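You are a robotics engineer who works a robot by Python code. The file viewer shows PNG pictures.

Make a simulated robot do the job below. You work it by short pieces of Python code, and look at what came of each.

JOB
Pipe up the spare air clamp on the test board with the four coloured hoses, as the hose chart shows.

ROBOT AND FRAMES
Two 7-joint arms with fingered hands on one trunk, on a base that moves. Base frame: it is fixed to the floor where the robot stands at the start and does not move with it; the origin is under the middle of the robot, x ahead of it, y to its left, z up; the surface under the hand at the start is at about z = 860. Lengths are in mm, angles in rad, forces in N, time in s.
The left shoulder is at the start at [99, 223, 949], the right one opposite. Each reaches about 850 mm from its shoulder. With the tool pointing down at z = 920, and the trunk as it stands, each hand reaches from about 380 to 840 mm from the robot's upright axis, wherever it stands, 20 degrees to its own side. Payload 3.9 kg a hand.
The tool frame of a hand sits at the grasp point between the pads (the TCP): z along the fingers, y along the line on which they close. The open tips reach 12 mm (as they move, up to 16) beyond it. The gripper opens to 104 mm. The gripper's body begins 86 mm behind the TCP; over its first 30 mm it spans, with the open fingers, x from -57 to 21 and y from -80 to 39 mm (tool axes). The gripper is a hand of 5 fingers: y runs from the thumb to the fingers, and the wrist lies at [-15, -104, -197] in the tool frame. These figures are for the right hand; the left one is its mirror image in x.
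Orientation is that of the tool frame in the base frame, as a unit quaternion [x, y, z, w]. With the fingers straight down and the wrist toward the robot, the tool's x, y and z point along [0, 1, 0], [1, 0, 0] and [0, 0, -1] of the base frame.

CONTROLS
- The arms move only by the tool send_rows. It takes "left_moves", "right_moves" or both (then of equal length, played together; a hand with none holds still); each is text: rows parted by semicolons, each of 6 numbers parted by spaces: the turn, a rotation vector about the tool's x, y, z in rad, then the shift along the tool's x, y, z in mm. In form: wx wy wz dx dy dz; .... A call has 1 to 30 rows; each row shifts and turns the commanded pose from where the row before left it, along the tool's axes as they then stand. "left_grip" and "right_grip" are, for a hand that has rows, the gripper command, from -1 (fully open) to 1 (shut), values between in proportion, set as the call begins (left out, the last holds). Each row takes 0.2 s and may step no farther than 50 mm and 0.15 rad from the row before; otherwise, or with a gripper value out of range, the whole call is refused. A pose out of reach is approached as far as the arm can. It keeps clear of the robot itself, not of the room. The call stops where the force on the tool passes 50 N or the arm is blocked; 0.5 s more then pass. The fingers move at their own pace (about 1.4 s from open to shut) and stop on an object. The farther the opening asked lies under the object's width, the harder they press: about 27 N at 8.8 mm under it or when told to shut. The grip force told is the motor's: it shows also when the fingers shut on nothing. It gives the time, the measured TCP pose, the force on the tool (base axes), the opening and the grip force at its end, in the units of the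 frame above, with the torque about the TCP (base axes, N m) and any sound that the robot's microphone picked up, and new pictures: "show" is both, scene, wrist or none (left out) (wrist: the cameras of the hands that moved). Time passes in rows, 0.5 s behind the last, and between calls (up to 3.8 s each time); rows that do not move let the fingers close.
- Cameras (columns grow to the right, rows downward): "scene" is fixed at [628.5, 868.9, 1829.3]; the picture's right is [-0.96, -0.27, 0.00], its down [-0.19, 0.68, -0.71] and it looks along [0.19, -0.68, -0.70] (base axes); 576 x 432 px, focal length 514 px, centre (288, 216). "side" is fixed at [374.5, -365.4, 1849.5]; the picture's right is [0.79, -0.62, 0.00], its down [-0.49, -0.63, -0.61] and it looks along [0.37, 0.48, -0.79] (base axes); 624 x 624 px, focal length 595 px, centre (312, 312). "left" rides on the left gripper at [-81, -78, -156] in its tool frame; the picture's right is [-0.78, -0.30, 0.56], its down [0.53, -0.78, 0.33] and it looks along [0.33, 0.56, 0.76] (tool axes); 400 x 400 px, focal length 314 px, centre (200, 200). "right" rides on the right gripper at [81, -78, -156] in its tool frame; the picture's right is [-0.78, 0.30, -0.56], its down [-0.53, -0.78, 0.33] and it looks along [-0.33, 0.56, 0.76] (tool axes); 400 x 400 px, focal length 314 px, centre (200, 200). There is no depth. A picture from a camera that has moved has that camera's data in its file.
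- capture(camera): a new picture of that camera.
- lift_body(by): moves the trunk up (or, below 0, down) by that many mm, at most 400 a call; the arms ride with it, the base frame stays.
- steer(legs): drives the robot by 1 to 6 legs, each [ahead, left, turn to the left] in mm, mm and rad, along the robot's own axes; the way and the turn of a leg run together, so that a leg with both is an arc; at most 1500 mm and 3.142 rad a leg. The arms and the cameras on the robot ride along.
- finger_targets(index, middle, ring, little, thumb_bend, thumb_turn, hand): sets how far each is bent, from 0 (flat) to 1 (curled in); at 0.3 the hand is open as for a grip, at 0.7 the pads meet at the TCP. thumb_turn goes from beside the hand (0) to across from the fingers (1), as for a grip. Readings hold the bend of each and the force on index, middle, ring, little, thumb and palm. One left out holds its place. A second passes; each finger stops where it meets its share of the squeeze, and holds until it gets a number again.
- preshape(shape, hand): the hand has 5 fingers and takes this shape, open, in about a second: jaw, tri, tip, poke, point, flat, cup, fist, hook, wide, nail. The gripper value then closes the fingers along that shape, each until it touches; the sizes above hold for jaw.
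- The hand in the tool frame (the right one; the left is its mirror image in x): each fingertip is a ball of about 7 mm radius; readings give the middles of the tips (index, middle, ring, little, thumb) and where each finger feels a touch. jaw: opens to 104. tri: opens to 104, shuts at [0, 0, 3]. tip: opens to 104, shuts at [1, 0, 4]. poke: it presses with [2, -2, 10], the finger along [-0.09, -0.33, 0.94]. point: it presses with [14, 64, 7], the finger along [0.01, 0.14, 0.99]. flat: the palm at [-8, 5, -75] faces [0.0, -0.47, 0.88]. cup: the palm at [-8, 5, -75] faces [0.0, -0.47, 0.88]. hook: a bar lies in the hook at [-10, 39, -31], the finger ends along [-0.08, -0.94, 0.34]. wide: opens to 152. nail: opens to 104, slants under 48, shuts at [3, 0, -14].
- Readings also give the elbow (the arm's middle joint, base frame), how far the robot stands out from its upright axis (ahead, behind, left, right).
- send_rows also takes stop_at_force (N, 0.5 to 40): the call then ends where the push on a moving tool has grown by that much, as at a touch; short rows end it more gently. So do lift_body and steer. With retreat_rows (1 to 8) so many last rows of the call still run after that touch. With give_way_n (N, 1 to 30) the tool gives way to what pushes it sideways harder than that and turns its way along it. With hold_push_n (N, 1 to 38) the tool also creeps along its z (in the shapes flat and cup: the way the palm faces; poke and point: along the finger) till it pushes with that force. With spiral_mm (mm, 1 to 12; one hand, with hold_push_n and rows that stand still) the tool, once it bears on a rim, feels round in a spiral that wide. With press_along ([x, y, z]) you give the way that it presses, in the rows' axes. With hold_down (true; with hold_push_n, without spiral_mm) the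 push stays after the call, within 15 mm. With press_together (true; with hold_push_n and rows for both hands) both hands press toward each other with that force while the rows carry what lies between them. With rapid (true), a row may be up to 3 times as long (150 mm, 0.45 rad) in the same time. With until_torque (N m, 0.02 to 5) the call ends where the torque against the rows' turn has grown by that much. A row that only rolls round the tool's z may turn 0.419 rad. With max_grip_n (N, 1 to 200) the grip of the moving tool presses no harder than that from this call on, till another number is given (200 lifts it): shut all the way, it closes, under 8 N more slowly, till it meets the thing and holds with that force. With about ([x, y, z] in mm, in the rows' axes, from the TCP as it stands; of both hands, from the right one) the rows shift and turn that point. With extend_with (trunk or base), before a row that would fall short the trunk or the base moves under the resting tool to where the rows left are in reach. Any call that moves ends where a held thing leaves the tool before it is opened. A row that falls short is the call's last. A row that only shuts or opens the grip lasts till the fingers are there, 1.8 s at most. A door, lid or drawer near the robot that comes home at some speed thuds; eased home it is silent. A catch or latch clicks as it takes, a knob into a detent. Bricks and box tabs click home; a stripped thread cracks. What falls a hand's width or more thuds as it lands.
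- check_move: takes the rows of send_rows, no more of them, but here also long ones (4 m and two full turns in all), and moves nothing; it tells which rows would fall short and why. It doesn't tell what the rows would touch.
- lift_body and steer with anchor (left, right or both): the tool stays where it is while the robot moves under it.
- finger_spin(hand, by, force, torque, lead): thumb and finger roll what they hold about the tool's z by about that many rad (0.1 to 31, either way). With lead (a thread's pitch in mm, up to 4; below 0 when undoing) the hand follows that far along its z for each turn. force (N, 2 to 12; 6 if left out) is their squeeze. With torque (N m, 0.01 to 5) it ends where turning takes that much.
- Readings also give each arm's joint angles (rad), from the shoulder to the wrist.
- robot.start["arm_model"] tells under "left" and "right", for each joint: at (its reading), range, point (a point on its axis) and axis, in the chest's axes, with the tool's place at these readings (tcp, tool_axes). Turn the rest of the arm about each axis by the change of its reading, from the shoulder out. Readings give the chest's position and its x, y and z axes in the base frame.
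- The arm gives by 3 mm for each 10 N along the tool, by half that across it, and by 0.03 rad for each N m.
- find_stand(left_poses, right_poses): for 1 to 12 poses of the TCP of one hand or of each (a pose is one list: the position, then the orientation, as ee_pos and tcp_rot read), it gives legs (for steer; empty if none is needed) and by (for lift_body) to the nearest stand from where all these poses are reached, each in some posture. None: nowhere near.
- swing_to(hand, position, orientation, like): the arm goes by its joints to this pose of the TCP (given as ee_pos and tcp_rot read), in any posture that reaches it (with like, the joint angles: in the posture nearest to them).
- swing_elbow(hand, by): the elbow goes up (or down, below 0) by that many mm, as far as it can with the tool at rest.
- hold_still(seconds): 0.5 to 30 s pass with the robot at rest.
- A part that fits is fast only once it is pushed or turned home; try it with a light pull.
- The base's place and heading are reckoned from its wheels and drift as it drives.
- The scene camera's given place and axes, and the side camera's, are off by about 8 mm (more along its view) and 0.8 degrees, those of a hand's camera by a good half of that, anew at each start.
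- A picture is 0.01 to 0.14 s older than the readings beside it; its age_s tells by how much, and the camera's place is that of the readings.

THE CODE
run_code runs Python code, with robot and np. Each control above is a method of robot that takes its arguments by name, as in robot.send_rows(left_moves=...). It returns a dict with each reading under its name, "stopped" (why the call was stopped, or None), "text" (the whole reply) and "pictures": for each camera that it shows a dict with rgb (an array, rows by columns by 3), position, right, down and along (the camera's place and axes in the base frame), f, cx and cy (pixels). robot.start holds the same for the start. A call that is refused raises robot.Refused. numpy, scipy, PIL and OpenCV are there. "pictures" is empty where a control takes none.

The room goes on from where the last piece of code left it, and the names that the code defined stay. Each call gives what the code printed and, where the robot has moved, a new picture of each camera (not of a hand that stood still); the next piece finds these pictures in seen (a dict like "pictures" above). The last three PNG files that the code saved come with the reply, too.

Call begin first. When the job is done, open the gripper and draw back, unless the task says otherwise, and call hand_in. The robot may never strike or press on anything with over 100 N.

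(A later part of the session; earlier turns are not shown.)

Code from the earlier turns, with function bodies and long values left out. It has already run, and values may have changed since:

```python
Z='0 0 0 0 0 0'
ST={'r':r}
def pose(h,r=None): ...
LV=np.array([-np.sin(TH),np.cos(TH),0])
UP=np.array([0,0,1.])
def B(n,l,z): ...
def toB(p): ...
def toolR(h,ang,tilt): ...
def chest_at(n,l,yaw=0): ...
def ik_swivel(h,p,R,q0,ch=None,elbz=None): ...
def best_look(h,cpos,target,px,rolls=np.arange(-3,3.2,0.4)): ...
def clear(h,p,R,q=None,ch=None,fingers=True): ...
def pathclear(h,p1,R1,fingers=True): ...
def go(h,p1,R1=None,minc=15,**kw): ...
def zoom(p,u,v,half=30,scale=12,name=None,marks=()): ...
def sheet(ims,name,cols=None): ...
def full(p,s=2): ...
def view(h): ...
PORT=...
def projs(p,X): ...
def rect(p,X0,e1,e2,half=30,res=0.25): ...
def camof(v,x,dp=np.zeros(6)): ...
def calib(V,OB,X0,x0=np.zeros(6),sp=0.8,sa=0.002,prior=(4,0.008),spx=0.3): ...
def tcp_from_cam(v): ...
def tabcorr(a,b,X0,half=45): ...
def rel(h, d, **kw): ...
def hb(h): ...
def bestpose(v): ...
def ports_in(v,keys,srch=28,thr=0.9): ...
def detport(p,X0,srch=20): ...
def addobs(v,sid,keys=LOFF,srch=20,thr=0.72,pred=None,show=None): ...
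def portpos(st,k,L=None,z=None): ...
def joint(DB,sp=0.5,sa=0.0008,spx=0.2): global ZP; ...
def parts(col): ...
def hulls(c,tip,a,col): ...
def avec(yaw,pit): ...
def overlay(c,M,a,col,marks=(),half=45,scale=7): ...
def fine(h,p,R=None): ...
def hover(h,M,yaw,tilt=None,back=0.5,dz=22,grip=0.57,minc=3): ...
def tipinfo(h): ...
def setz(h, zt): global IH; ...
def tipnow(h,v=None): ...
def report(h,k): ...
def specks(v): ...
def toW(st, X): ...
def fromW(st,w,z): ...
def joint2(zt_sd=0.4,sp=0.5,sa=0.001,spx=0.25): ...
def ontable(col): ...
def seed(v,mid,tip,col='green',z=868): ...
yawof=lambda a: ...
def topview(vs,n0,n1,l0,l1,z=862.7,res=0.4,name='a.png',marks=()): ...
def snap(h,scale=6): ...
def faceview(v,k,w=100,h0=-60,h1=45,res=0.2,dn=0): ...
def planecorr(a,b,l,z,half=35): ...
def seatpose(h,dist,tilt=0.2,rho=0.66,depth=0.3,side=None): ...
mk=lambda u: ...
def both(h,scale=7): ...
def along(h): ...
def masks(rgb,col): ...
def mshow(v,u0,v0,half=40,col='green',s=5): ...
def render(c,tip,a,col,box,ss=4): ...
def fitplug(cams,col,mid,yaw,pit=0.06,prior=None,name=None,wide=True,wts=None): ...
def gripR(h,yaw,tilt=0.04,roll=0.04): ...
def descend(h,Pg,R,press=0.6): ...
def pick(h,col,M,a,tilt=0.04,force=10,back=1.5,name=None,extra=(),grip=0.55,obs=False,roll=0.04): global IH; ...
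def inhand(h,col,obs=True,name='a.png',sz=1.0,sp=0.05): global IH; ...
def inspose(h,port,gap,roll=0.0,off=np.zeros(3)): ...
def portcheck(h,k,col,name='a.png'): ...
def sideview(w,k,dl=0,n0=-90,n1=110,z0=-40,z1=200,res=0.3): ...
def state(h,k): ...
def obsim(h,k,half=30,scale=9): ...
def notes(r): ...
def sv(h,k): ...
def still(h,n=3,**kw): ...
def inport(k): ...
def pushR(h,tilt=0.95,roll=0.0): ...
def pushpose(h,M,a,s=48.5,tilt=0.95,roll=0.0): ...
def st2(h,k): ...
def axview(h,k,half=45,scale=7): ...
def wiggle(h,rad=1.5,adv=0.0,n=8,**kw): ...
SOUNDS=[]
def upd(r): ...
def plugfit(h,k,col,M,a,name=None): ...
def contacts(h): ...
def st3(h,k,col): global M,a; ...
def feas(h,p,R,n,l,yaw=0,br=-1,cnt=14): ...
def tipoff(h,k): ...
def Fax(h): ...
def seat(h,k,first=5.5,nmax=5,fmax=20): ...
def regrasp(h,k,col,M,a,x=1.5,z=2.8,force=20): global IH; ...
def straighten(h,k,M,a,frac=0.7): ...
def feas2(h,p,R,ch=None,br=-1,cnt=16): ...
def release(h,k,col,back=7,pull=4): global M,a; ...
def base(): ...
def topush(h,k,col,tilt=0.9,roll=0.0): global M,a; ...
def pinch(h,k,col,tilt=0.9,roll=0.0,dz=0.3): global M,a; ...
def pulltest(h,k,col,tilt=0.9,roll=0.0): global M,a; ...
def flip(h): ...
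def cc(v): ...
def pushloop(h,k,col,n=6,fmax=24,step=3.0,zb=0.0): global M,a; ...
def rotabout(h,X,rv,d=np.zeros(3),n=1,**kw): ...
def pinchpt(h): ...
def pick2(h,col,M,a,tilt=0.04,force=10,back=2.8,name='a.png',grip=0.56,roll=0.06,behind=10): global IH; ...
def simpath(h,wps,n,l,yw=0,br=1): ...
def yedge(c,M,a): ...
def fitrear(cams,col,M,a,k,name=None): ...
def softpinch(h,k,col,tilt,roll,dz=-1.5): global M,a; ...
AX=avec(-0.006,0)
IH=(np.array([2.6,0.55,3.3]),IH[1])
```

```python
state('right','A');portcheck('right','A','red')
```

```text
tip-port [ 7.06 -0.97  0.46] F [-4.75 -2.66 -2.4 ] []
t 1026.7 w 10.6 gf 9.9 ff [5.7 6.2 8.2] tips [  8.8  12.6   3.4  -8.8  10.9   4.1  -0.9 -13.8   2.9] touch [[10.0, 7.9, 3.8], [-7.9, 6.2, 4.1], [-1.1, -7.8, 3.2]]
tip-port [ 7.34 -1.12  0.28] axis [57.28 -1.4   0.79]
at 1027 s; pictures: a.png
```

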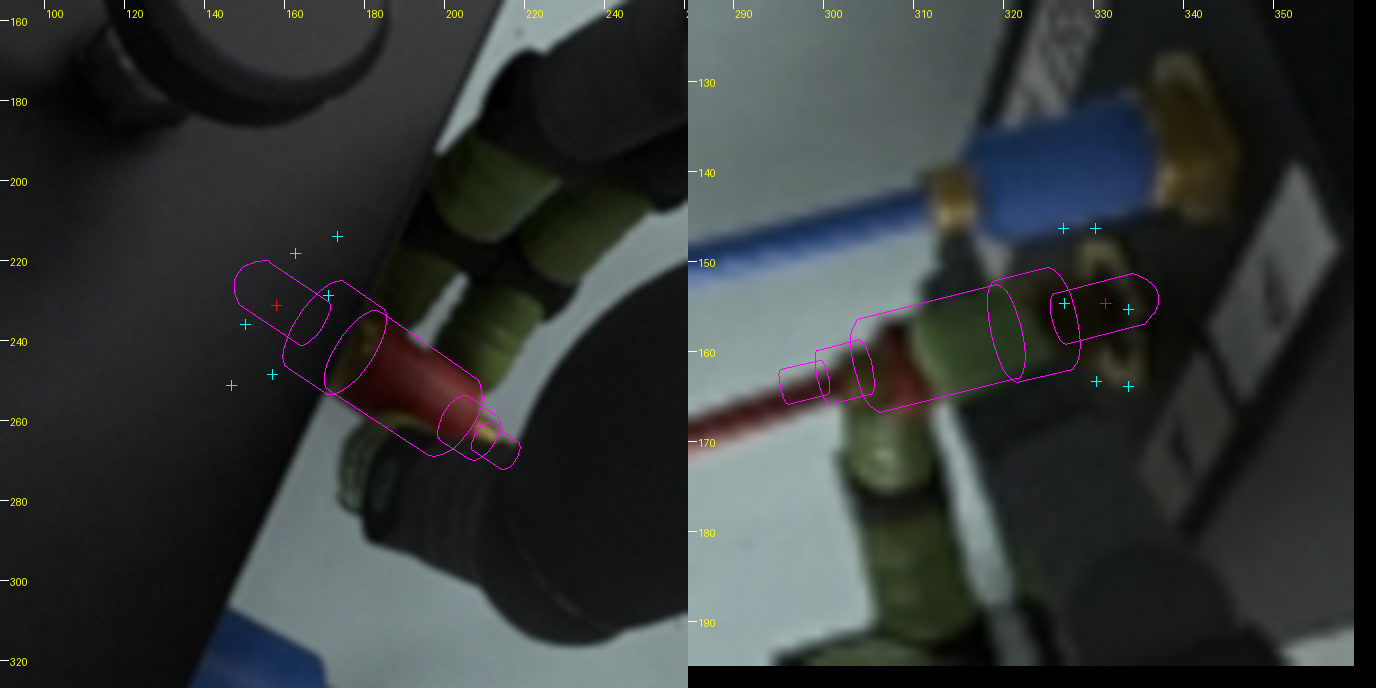

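```python
rel('right',-AX*1.8-UP*0.6,step=1.0)
upd(robot.send_rows(right_moves=';'.join([Z]*3),right_grip=0.55))
rel('right',-AX*6+UP*22,step=8)
M=PORT['A']-AX*21-UP*1.5;a=avec(yawof(AX),0.07)
M,a=plugfit('right','A','red',M,a,'b.png')
TI=0.68;RO=0.0
print(topush('right','A','red',TI,RO))
```

```text
depth 8.8 yaw 1.1 pitch 1.5 mouth 0.3 0.2 ferrule-port [-38.19  -0.28  -0.79] balls-ferrule [ 16.71 -18.28  20.77] [ 8.12 20.12 24.72]
depth 8.1 yaw -0.1 pitch 1.6 mouth -0.1 0.9 ferrule-port [-38.87   0.28  -0.21] balls-ferrule [ -4.88 -21.9   13.8 ] [-4.86 18.   14.25]
[1.782, 0.173, -2.103, 1.534, -2.089, 1.658, 0.087]
right B [862.66 483.05 931.4 ] F [0.06 0.13 0.  ] w 21.9 gf 0.1 ff [0.1, 0.0, 0.0, 0.0, 0.0, 0.1] []
True
at 1037 s; pictures: scene, right, side, b.png, a.png
```

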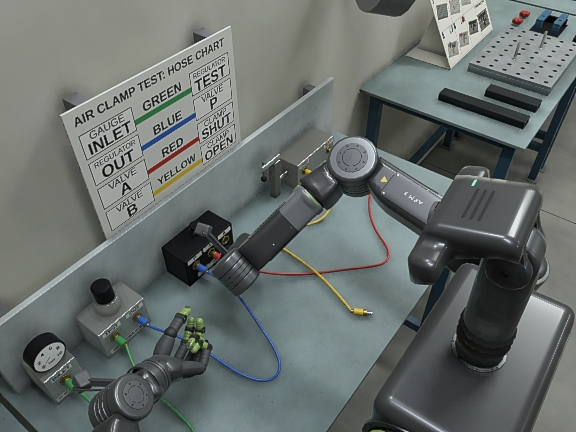

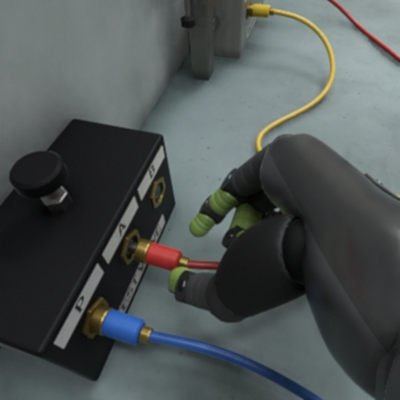

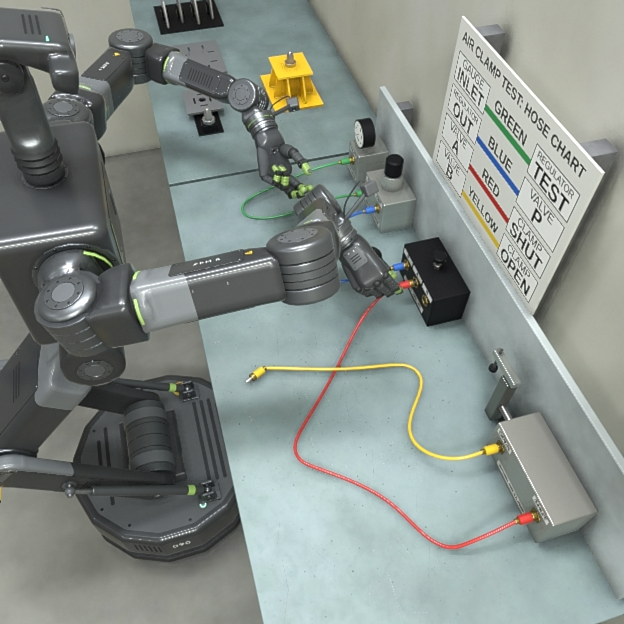

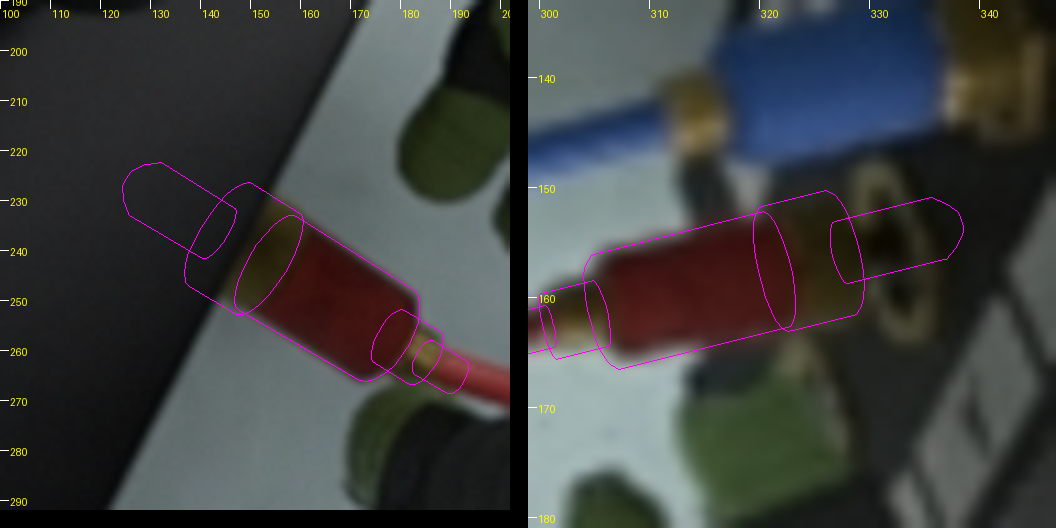

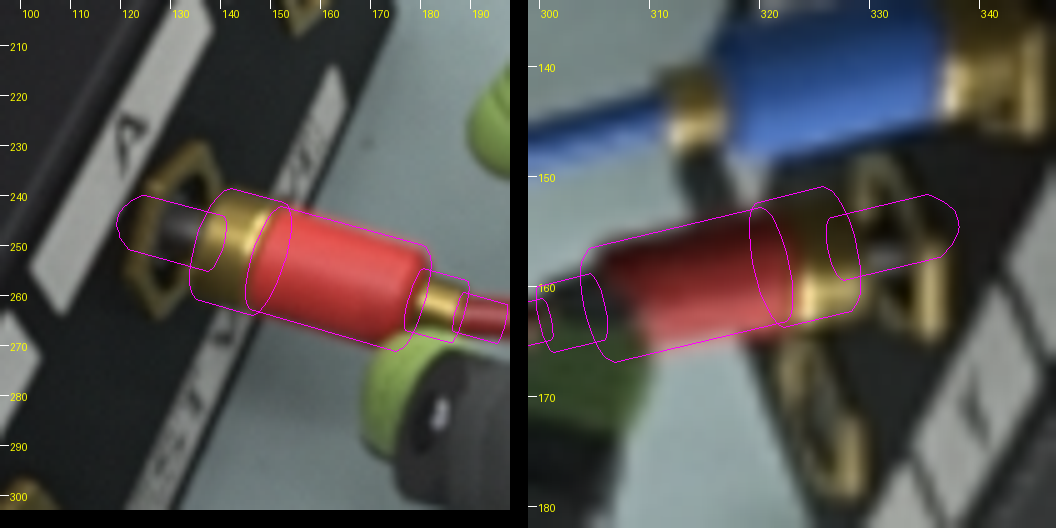

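```python
softpinch('right','A','red',TI,RO,dz=-2.0)
```

```text
depth 7.7 yaw -0.1 pitch 2.0 mouth -0.2 0.7 ferrule-port [-39.3    0.15  -0.68] balls-ferrule [ -1.42 -22.71  -2.8 ] [-1.02 17.18 -2.05]
right B [865.76 482.03 915.1 ] F [0.5  0.63 0.7 ] w 21.9 gf 0.2 ff [0.1, 0.0, 0.0, 0.0, 0.0, 0.1] []
F [-0.17  0.49  0.32] ff [7.7 7.8] gf 8.0 contacts [-0.29  4.7   0.1 ] [-0.1  -4.3  -1.06]
depth 7.7 yaw 2.8 pitch 2.5 mouth -0.9 0.6 ferrule-port [-39.25  -2.6   -1.12] balls-ferrule [-0.03 -9.07 -2.51] [-1.19  9.14 -1.35]
[array([0.24, 4.7 , 1.04]), array([-0.56, -3.79, -0.15])]
mean contact z -0.02
depth 7.8 yaw 3.9 pitch 3.0 mouth -0.5 0.7 ferrule-port [-39.07  -2.96  -1.39] balls-ferrule [-0.21 -8.7  -2.24] [-1.38  9.51 -1.08]
at 1041 s; pictures: scene, right, side, a.png
```

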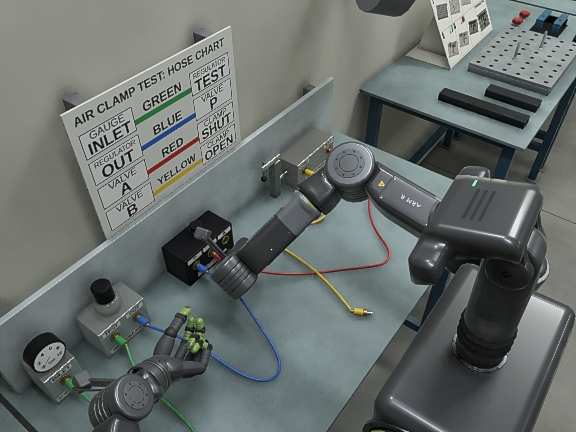

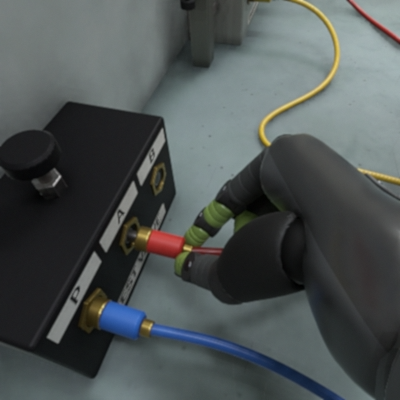

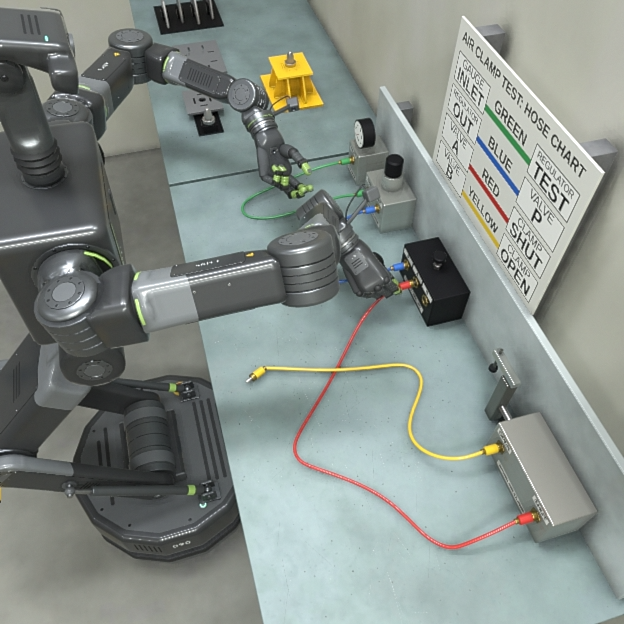

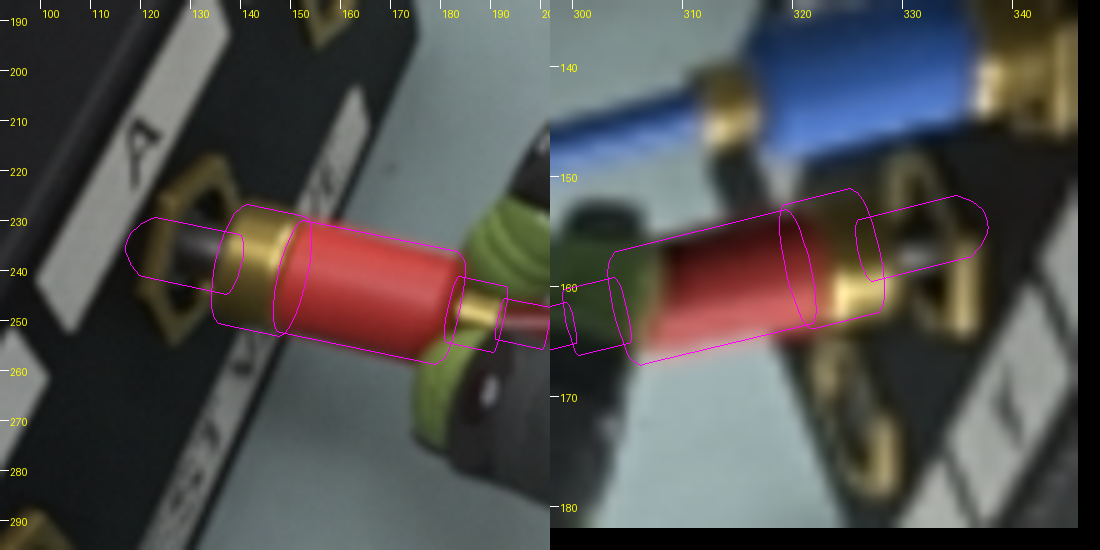

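```python
rel('right',LV*2.3,step=1.2)
upd(robot.send_rows(right_moves=';'.join([Z]*2),right_grip=0.7))
rel('right',-UP*1.1,step=1.2)
upd(robot.send_rows(right_moves=';'.join([Z]*6),right_grip=1.0,max_grip_n=8))
st3('right','A','red');cs=[contacts('right')]
still('right',1);cs.append(contacts('right'));print(cs[-1])
if all(x is not None for c in cs for x in c): print('mean contact z',np.mean([x[2] for c in cs for x in c]).round(2))
M,a=plugfit('right','A','red',M,a,'a.png')
```

```text
F [-0.03 -0.49 -0.02] ff [7.  5.3] gf 7.5 contacts [-0.58  3.41 -0.51] [-0.47 -6.3  -0.29]
depth 7.1 yaw 4.0 pitch 5.8 mouth -0.6 0.7 ferrule-port [-39.63  -3.12  -3.35] balls-ferrule [-0.43 -7.17 -1.01] [-2.03 12.05 -0.9 ]
[array([ 0.12,  4.5 , -0.09]), array([-0.18, -5.9 ,  0.31])]
mean contact z -0.14
depth 7.1 yaw 3.9 pitch 6.0 mouth -0.5 0.9 ferrule-port [-39.61  -2.94  -3.3 ] balls-ferrule [-0.44 -7.27 -1.06] [-2.04 11.95 -0.95]
at 1046 s; pictures: scene, right, side, a.png
```

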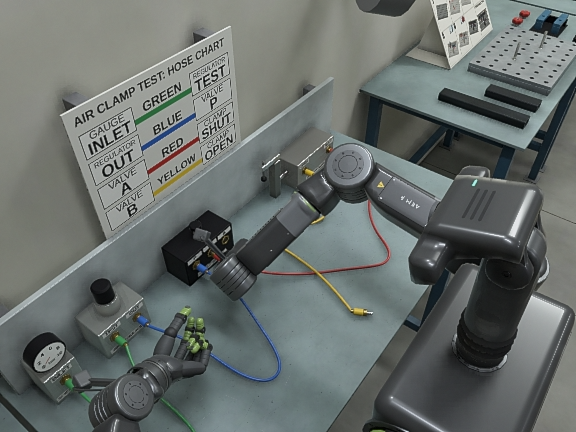

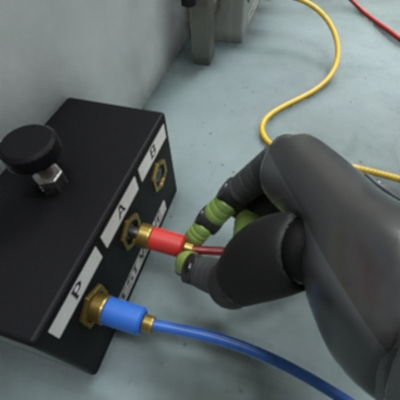

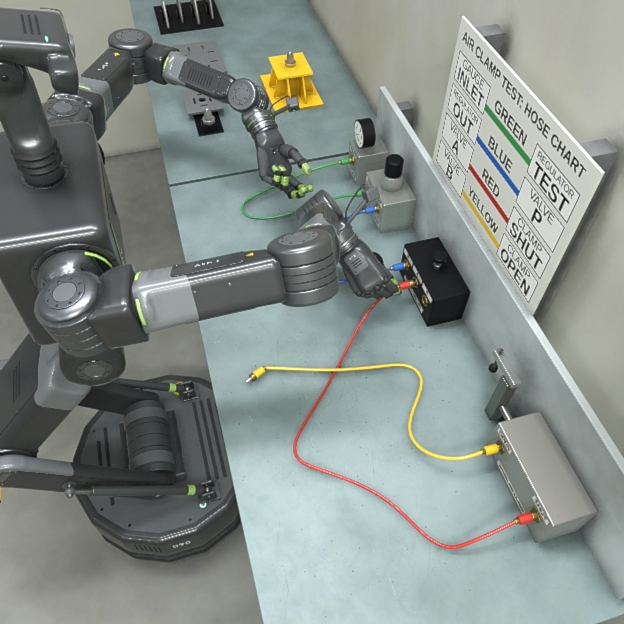

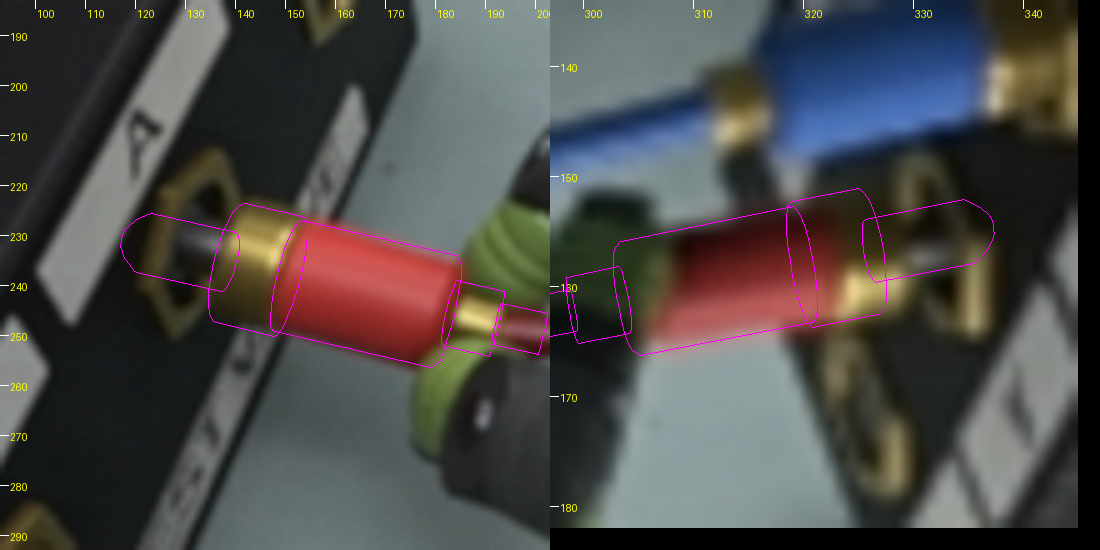

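```python
rel('right',LV*1.6+UP*2.6+AX*1.0,step=1.2);st3('right','A','red')
rel('right',AX*2.0,step=1.0);st3('right','A','red')
cs=[]
for i in range(2): still('right',1);cs.append(contacts('right'))
print(cs)
M,a=plugfit('right','A','red',M,a,'a.png');print(ST['r']['right_finger forces'])
```

```text
F [-1.54 -0.19 -0.8 ] ff [7.5 5.5] gf 7.9 contacts [1.03 3.29 0.52] [ 0.06 -6.3   0.14]
depth 7.6 yaw 3.1 pitch 4.2 mouth 0.1 1.5 ferrule-port [-39.21  -1.77  -1.33] balls-ferrule [-0.45 -7.16 -0.42] [-2.3  11.66  0.15]
F [-4.79 -0.41 -0.6 ] ff [8.5 5.7] gf 7.8 contacts [0.58 4.19 0.15] [ 0.46 -5.81 -0.19]
depth 7.8 yaw 0.9 pitch 1.7 mouth 0.8 1.2 ferrule-port [-39.18   0.37   0.09] balls-ferrule [ 0.57 -8.66 -2.1 ] [-1.26 10.16 -1.51]
[[array([ 1.1 ,  3.78, -0.84]), array([ 0.15, -5.61, -1.08])], [array([ 1.03,  3.88, -0.26]), array([-0.5 , -6.69, -0.44])]]
depth 7.7 yaw 0.1 pitch 0.7 mouth 0.5 0.8 ferrule-port [-39.25   0.68   0.33] balls-ferrule [ 0.69 -8.87 -2.51] [-1.14  9.95 -1.93]
[8.8, 0.0, 0.0, 0.0, 5.7, 0.0]
at 1048 s; pictures: scene, side, a.png
```

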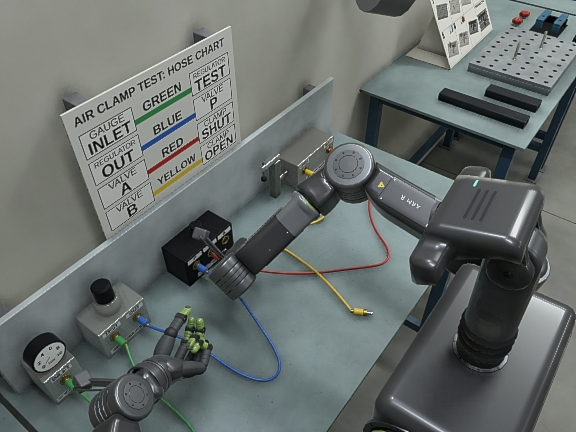

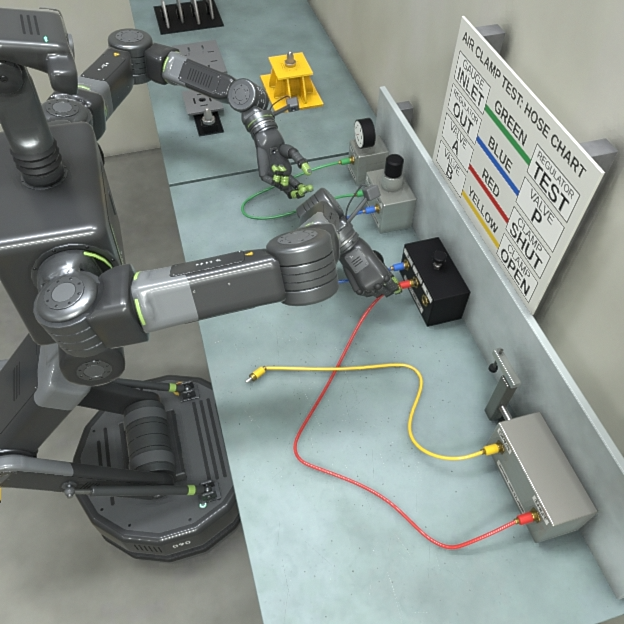

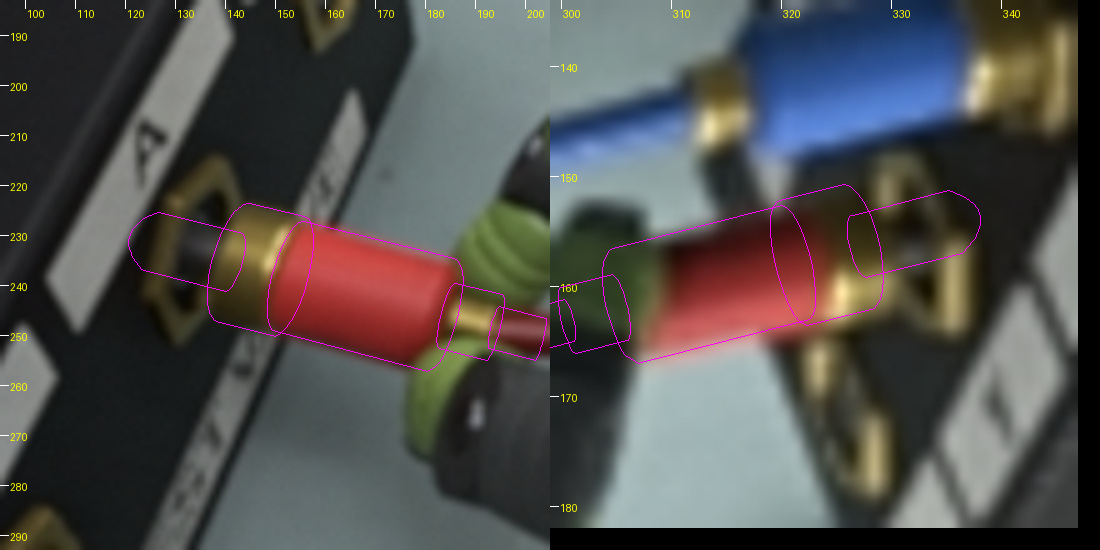

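```python
rel('right',-AX*1.8,step=1.0)
upd(robot.send_rows(right_moves=';'.join([Z]*2),right_grip=0.68))
M,a=plugfit('right','A','red',M,a)
rel('right',-UP*3.0,step=1.5)
M,a=plugfit('right','A','red',M,a,'a.png');hb('right')
T=np.array(ST['r']['right_fingertips']);p,R=pose('right');print([toB(p+R.apply(t)-PORT['A']).round(0) for t in T])
```

```text
depth 7.9 yaw 1.3 pitch 1.3 mouth -0.7 0.7 ferrule-port [-39.05  -1.4   -0.2 ] balls-ferrule [ -1.9  -12.55  -0.84] [-1.18 19.44  0.25]
depth 7.7 yaw 1.0 pitch 1.5 mouth -0.2 0.8 ferrule-port [-39.31  -0.66  -0.23] balls-ferrule [ -1.38 -12.91  -4.15] [-0.61 19.08 -3.08]
right B [866.67 487.03 913.8 ] F [ 0.37 -0.93  0.1 ] w 18.2 gf 0.0 ff [0.1, 0.1, 0.1, 0.1, 0.0, 0.0] []
[array([-42., -14.,  -4.]), array([-79.,   6.,  30.]), array([-98.,   9.,  27.]), array([-111.,   10.,   25.]), array([-41.,  18.,  -3.])]
at 1051 s; pictures: scene, right, side, a.png
```

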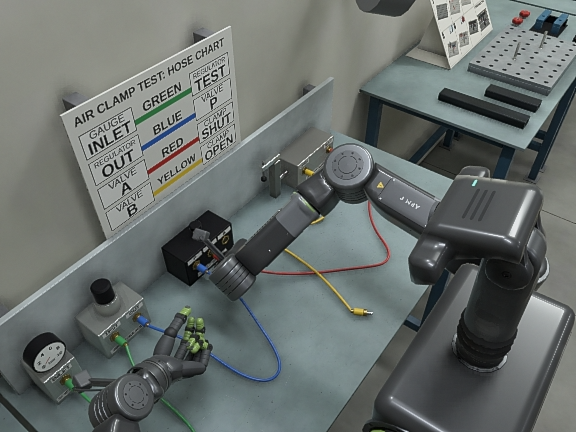

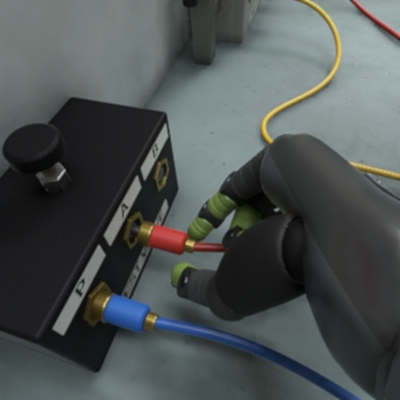

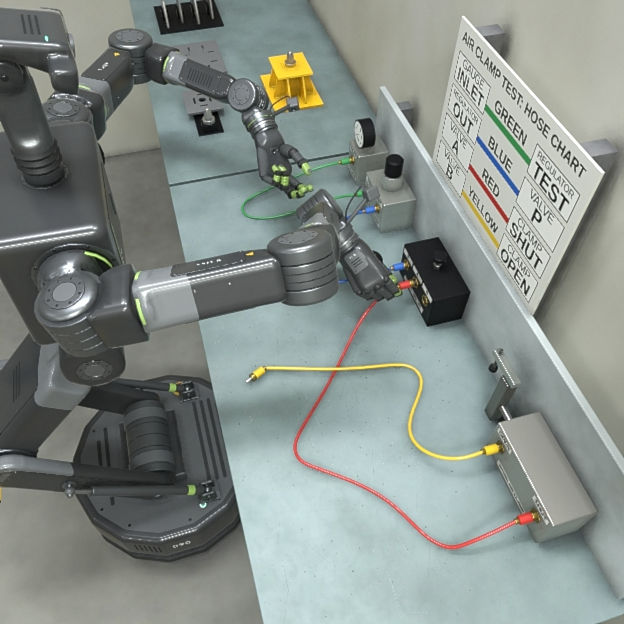

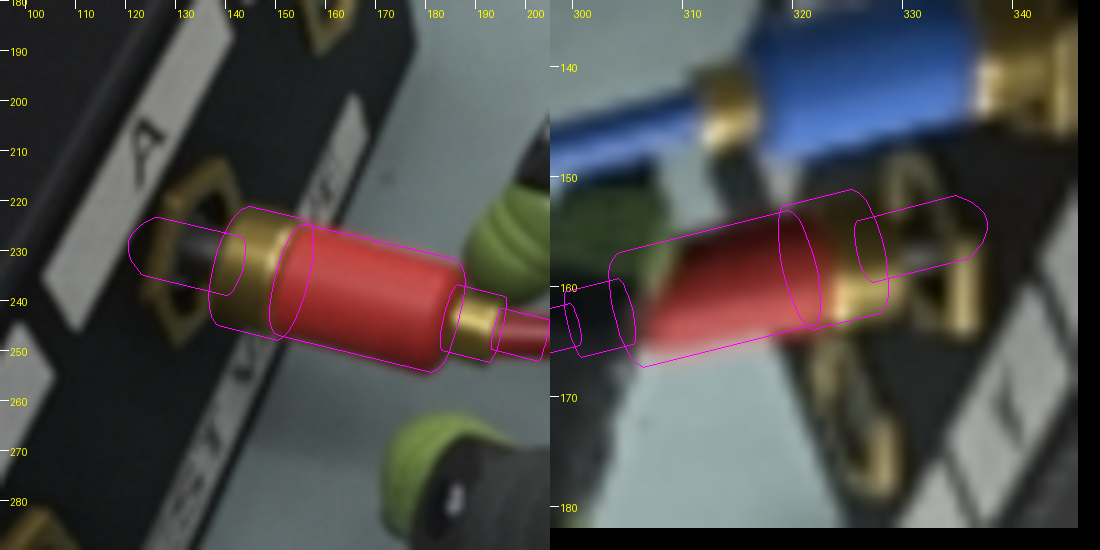

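```python
rel('right',-LV*1.3-AX*0.8,step=1.6)
upd(robot.send_rows(right_moves=';'.join([Z]*6),right_grip=1.0,max_grip_n=8))
st3('right','A','red');cs=[contacts('right')]
still('right',1);cs.append(contacts('right'));print(cs[-1])
if all(x is not None for c in cs for x in c): print('mean contact z',np.mean([x[2] for c in cs for x in c]).round(2))
M,a=plugfit('right','A','red',M,a,'a.png')
```

```text
F [-0.62 -1.    0.14] ff [7.4 4.9] gf 7.0 contacts [ 1.31  4.48 -0.29] [ 0.62 -6.51  0.58]
depth 6.6 yaw -1.3 pitch 2.6 mouth 1.0 1.0 ferrule-port [-40.32   2.13  -0.83] balls-ferrule [ 0.58 -9.57 -3.55] [-1.2  10.95 -3.85]
[array([0.71, 4.99, 1.27]), array([ 0.6 , -5.31,  0.28])]
mean contact z 0.46
depth 6.4 yaw -2.1 pitch 1.2 mouth 0.7 0.7 ferrule-port [-40.5    2.41  -0.2 ] balls-ferrule [  1.81 -10.81  -5.47] [-1.32  9.22 -3.78]
at 1055 s; pictures: scene, right, side, a.png
```

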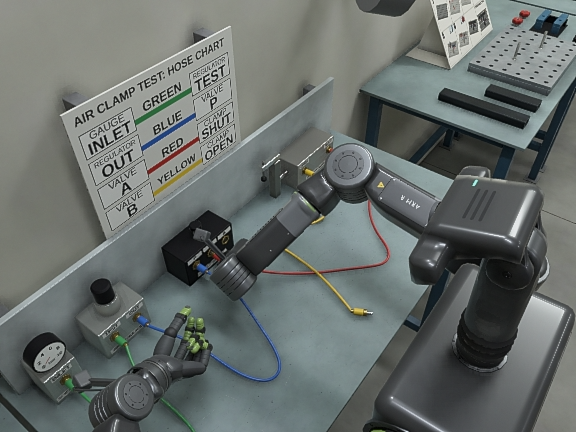

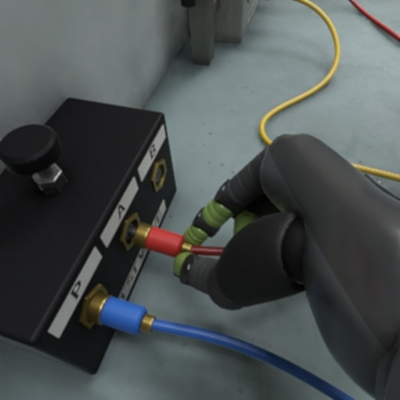

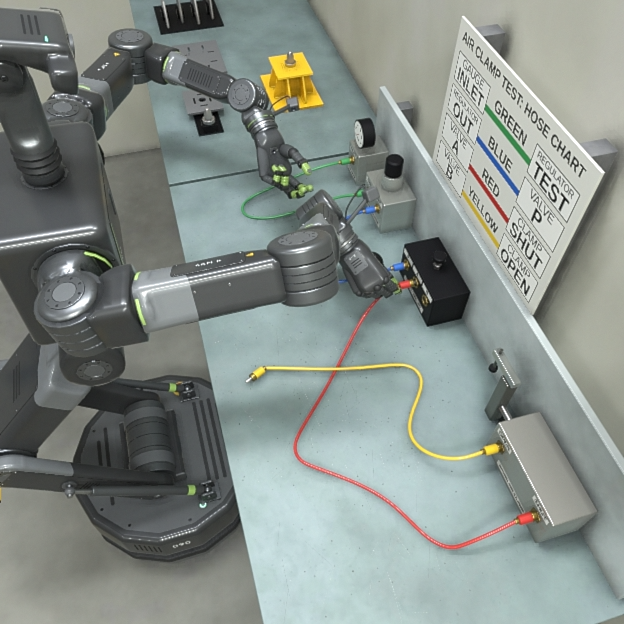

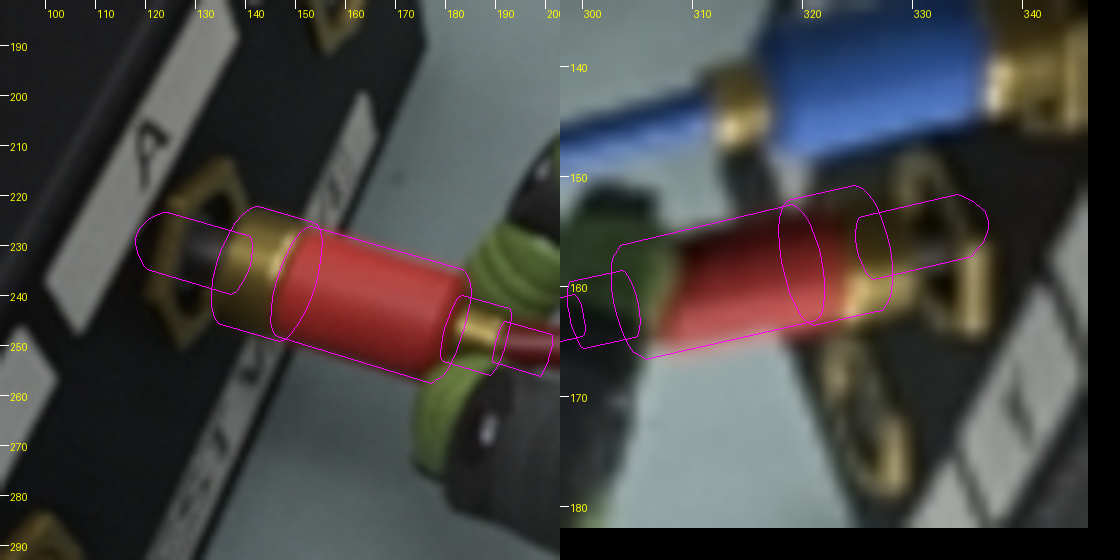

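```python
rel('right',-LV*1.6+AX*2.2+UP*0.3,step=1.4);st3('right','A','red')
rel('right',UP*0.4+AX*1.5,step=1.0,max_grip_n=27); st3('right','A','red')
ok=pushloop('right','A','red',n=8,fmax=24,zb=0.8);print(ok,SOUNDS[-1])
M,a=plugfit('right','A','red',M,a,'a.png')
```

```text
F [-4.09  0.52  0.3 ] ff [9.5 6.7] gf 7.9 contacts [0.67 4.59 0.99] [-0.29 -4.    0.96]
depth 6.1 yaw -0.8 pitch 0.9 mouth 0.2 0.2 ferrule-port [-40.87   1.04  -0.46] balls-ferrule [  2.17 -10.37  -5.  ] [-0.5   8.66 -3.54]
F [-4.83 -2.47 -0.2 ] ff [0. 0.] gf 7.6 contacts None None
depth 7.5 yaw 1.7 pitch -9.5 mouth 0.5 1.8 ferrule-port [-38.99  -0.46   8.34] balls-ferrule [  1.21  -3.6  -12.56] [ -4.24  -0.44 -13.84]
F [-8.39 -3.25  0.2 ] ff [0.1 0. ] gf 26.7 contacts None None
depth 7.8 yaw 1.3 pitch -8.6 mouth -0.3 1.1 ferrule-port [-38.74  -0.93   6.98] balls-ferrule [ -0.01  -2.28 -11.26] [ -5.67  -1.21 -12.94]
pinch lost
False (965.0, ['heard: snap'])
depth 7.9 yaw 1.6 pitch -8.6 mouth -0.2 1.0 ferrule-port [-38.66  -1.01   6.83] balls-ferrule [ -0.08  -2.2  -11.11] [ -5.74  -1.13 -12.8 ]
at 1057 s; pictures: scene, right, side, a.png
```

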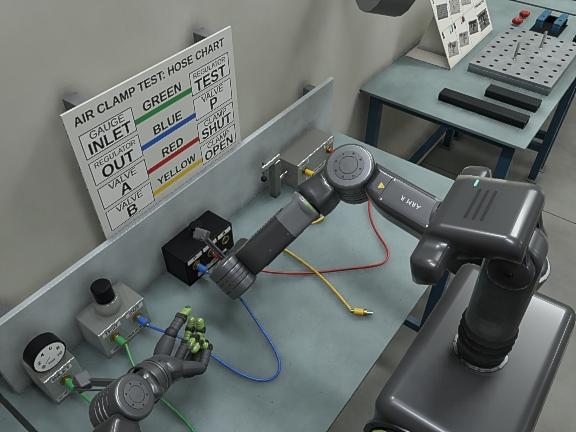

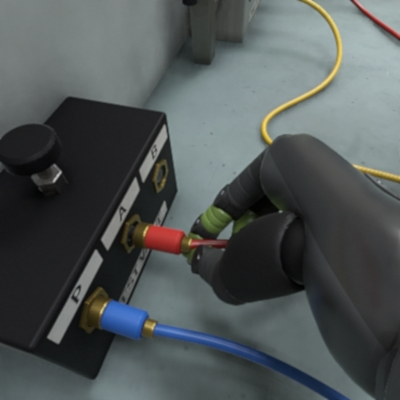

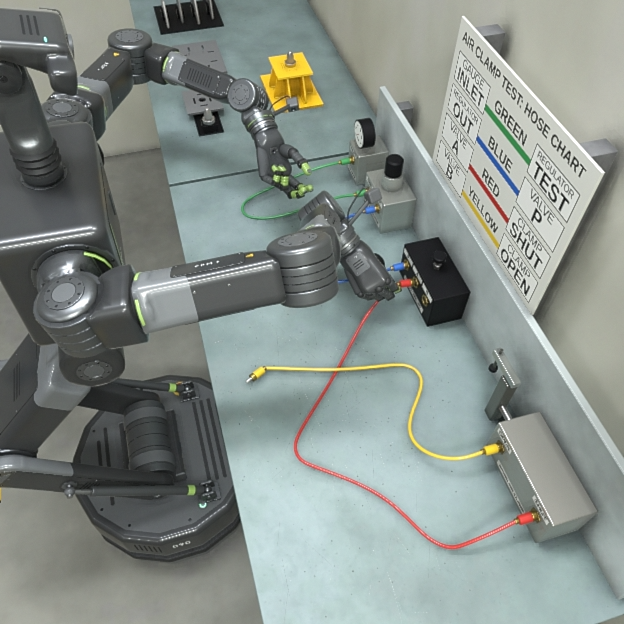

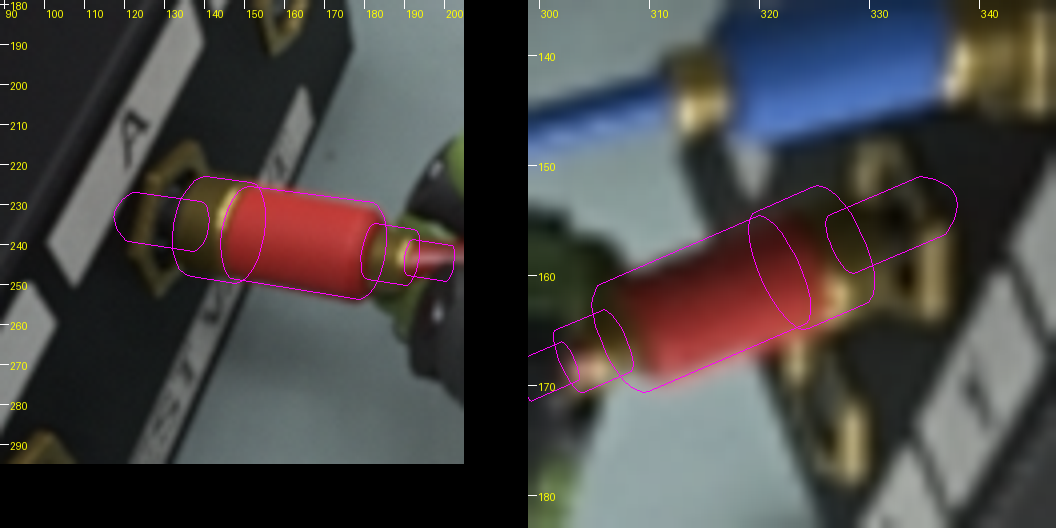

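```python
rel('right',-AX*2.5-UP*2.5,step=1.8);st3('right','A','red')
rel('right',-UP*4.0-AX*0.5,step=2.0);st3('right','A','red')
upd(robot.send_rows(right_moves=';'.join([Z]*3),right_grip=0.66,max_grip_n=8))
M,a=plugfit('right','A','red',M,a,'a.png'); hb('right')
```

```text
F [-4.86 -2.38 -0.2 ] ff [0.  0.1] gf 26.9 contacts None None
depth 8.6 yaw 0.1 pitch -8.8 mouth 0.1 1.0 ferrule-port [-37.98   0.27   6.85] balls-ferrule [  0.14  -3.01 -12.38] [ -5.91  -1.43 -13.76]
F [-2.97 -0.65  1.1 ] ff [0.1 0. ] gf 26.7 contacts None None
depth 8.2 yaw -0.8 pitch -5.3 mouth -0.3 0.6 ferrule-port [-38.63   0.54   4.19] balls-ferrule [  1.14  -1.49 -13.22] [ -5.82  -1.13 -13.81]
depth 7.8 yaw 3.6 pitch -0.9 mouth -0.4 0.7 ferrule-port [-39.14  -2.64   1.27] balls-ferrule [  0.64 -14.89 -12.78] [  0.91  18.71 -12.46]
right B [868.91 484.91 906.7 ] F [-0.83 -0.25 -0.53] w 17.7 gf 0.1 ff [0.0, 0.0, 0.0, 0.1, 0.1, 0.0] []
at 1060 s; pictures: scene, right, side, a.png
```

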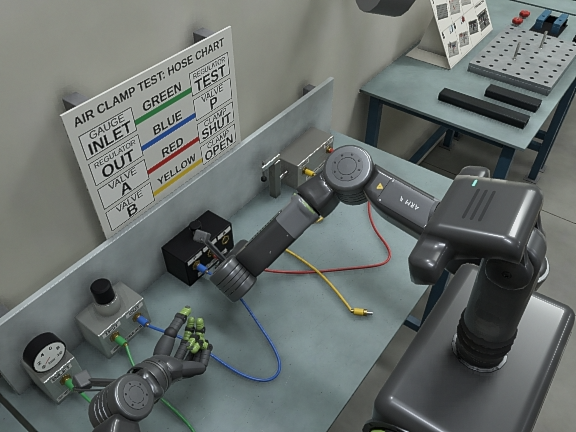

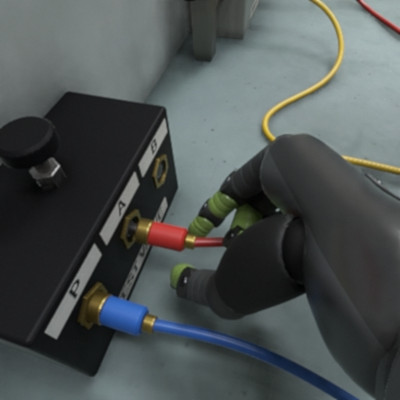

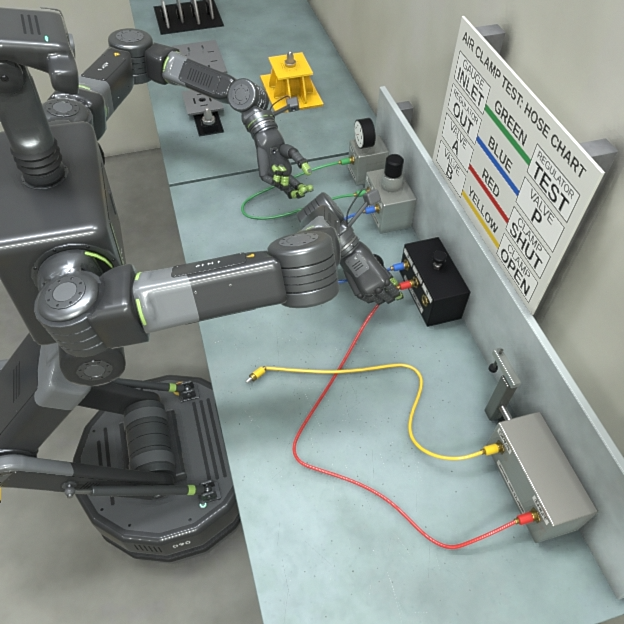

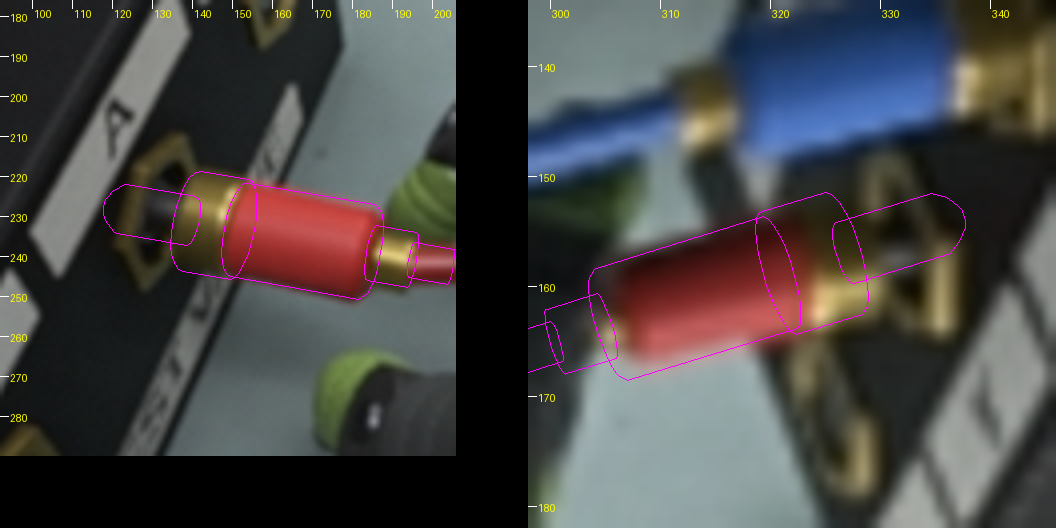

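```python
p,R=pose('right')
fe=M-a*17;tgt=B(865.6,483.6,fe[2]+1.2)
fine('right',tgt);fine('right',tgt)
M,a=plugfit('right','A','red',M,a);hb('right')
pp,_=bestpose(view('right'));print(toB(pp),toB(tgt))
```

```text
depth 7.6 yaw 2.8 pitch -0.3 mouth 0.2 0.5 ferrule-port [-39.4   -1.51   0.71] balls-ferrule [ -3.42 -16.88  -1.77] [-3.07 16.72 -1.39]
right B [864.09 483.52 917.3 ] F [ 0.5  -0.45 -0.2 ] w 17.4 gf 0.0 ff [0.0, 0.0, 0.1, 0.0, 0.1, 0.0] []
[865.29 483.93 916.79] [865.6  483.6  917.07]
at 1061 s; pictures: scene, right, side
```

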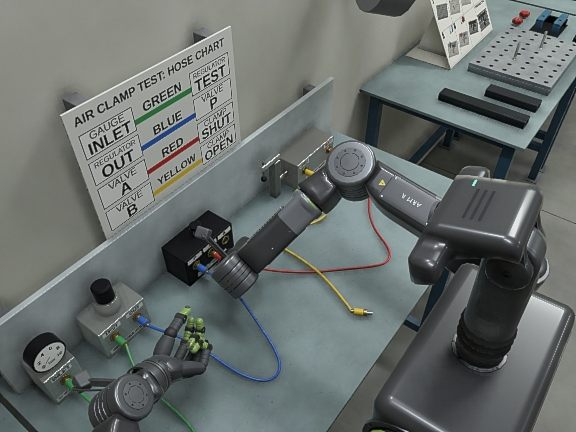

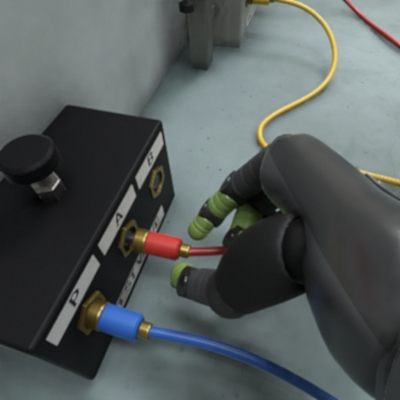

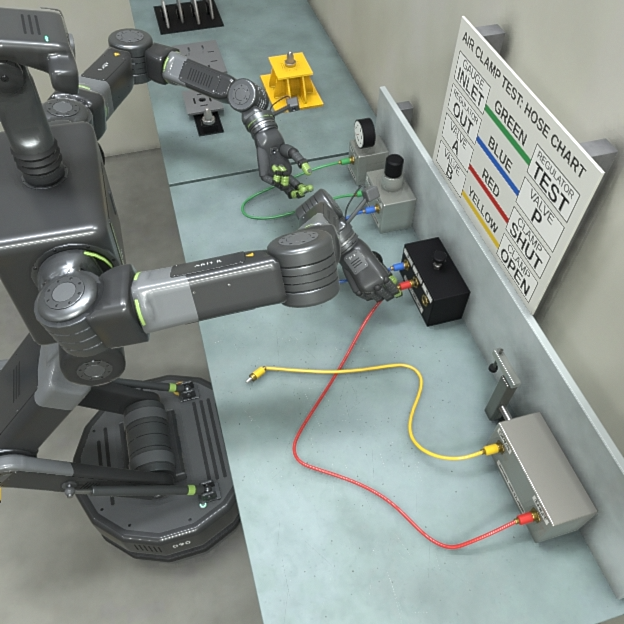

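```python
rel('right',AX*1.2-UP*0.4,step=1.6)
upd(robot.send_rows(right_moves=';'.join([Z]*6),right_grip=1.0,max_grip_n=8))
st3('right','A','red');cs=[contacts('right')]
for i in range(2):still('right',1);cs.append(contacts('right'))
print(cs[-2:])
if all(x is not None for c in cs for x in c): print('mean contact z',np.mean([x[2] for c in cs for x in c]).round(2))
M,a=plugfit('right','A','red',M,a,'a.png')
```

```text
F [-0.29 -0.35  0.07] ff [8.  7.2] gf 8.3 contacts [ 0.21  4.   -0.52] [ 2.16 -6.23 -1.66]
depth 7.3 yaw 2.4 pitch 1.2 mouth -0.7 0.8 ferrule-port [-39.63  -2.12  -0.  ] balls-ferrule [-0.87 -8.33 -1.36] [-3.31  9.9  -0.26]
[[array([ 0.52,  4.39, -0.27]), array([ 2.06, -5.83, -2.01])], [array([0.36, 4.9 , 0.11]), array([ 1.99, -5.83, -1.93])]]
mean contact z -1.05
depth 7.3 yaw 3.0 pitch 1.5 mouth -0.5 0.7 ferrule-port [-39.62  -2.3   -0.32] balls-ferrule [-0.86 -8.09 -1.05] [-3.3  10.13  0.05]
at 1064 s; pictures: scene, right, side, a.png
```

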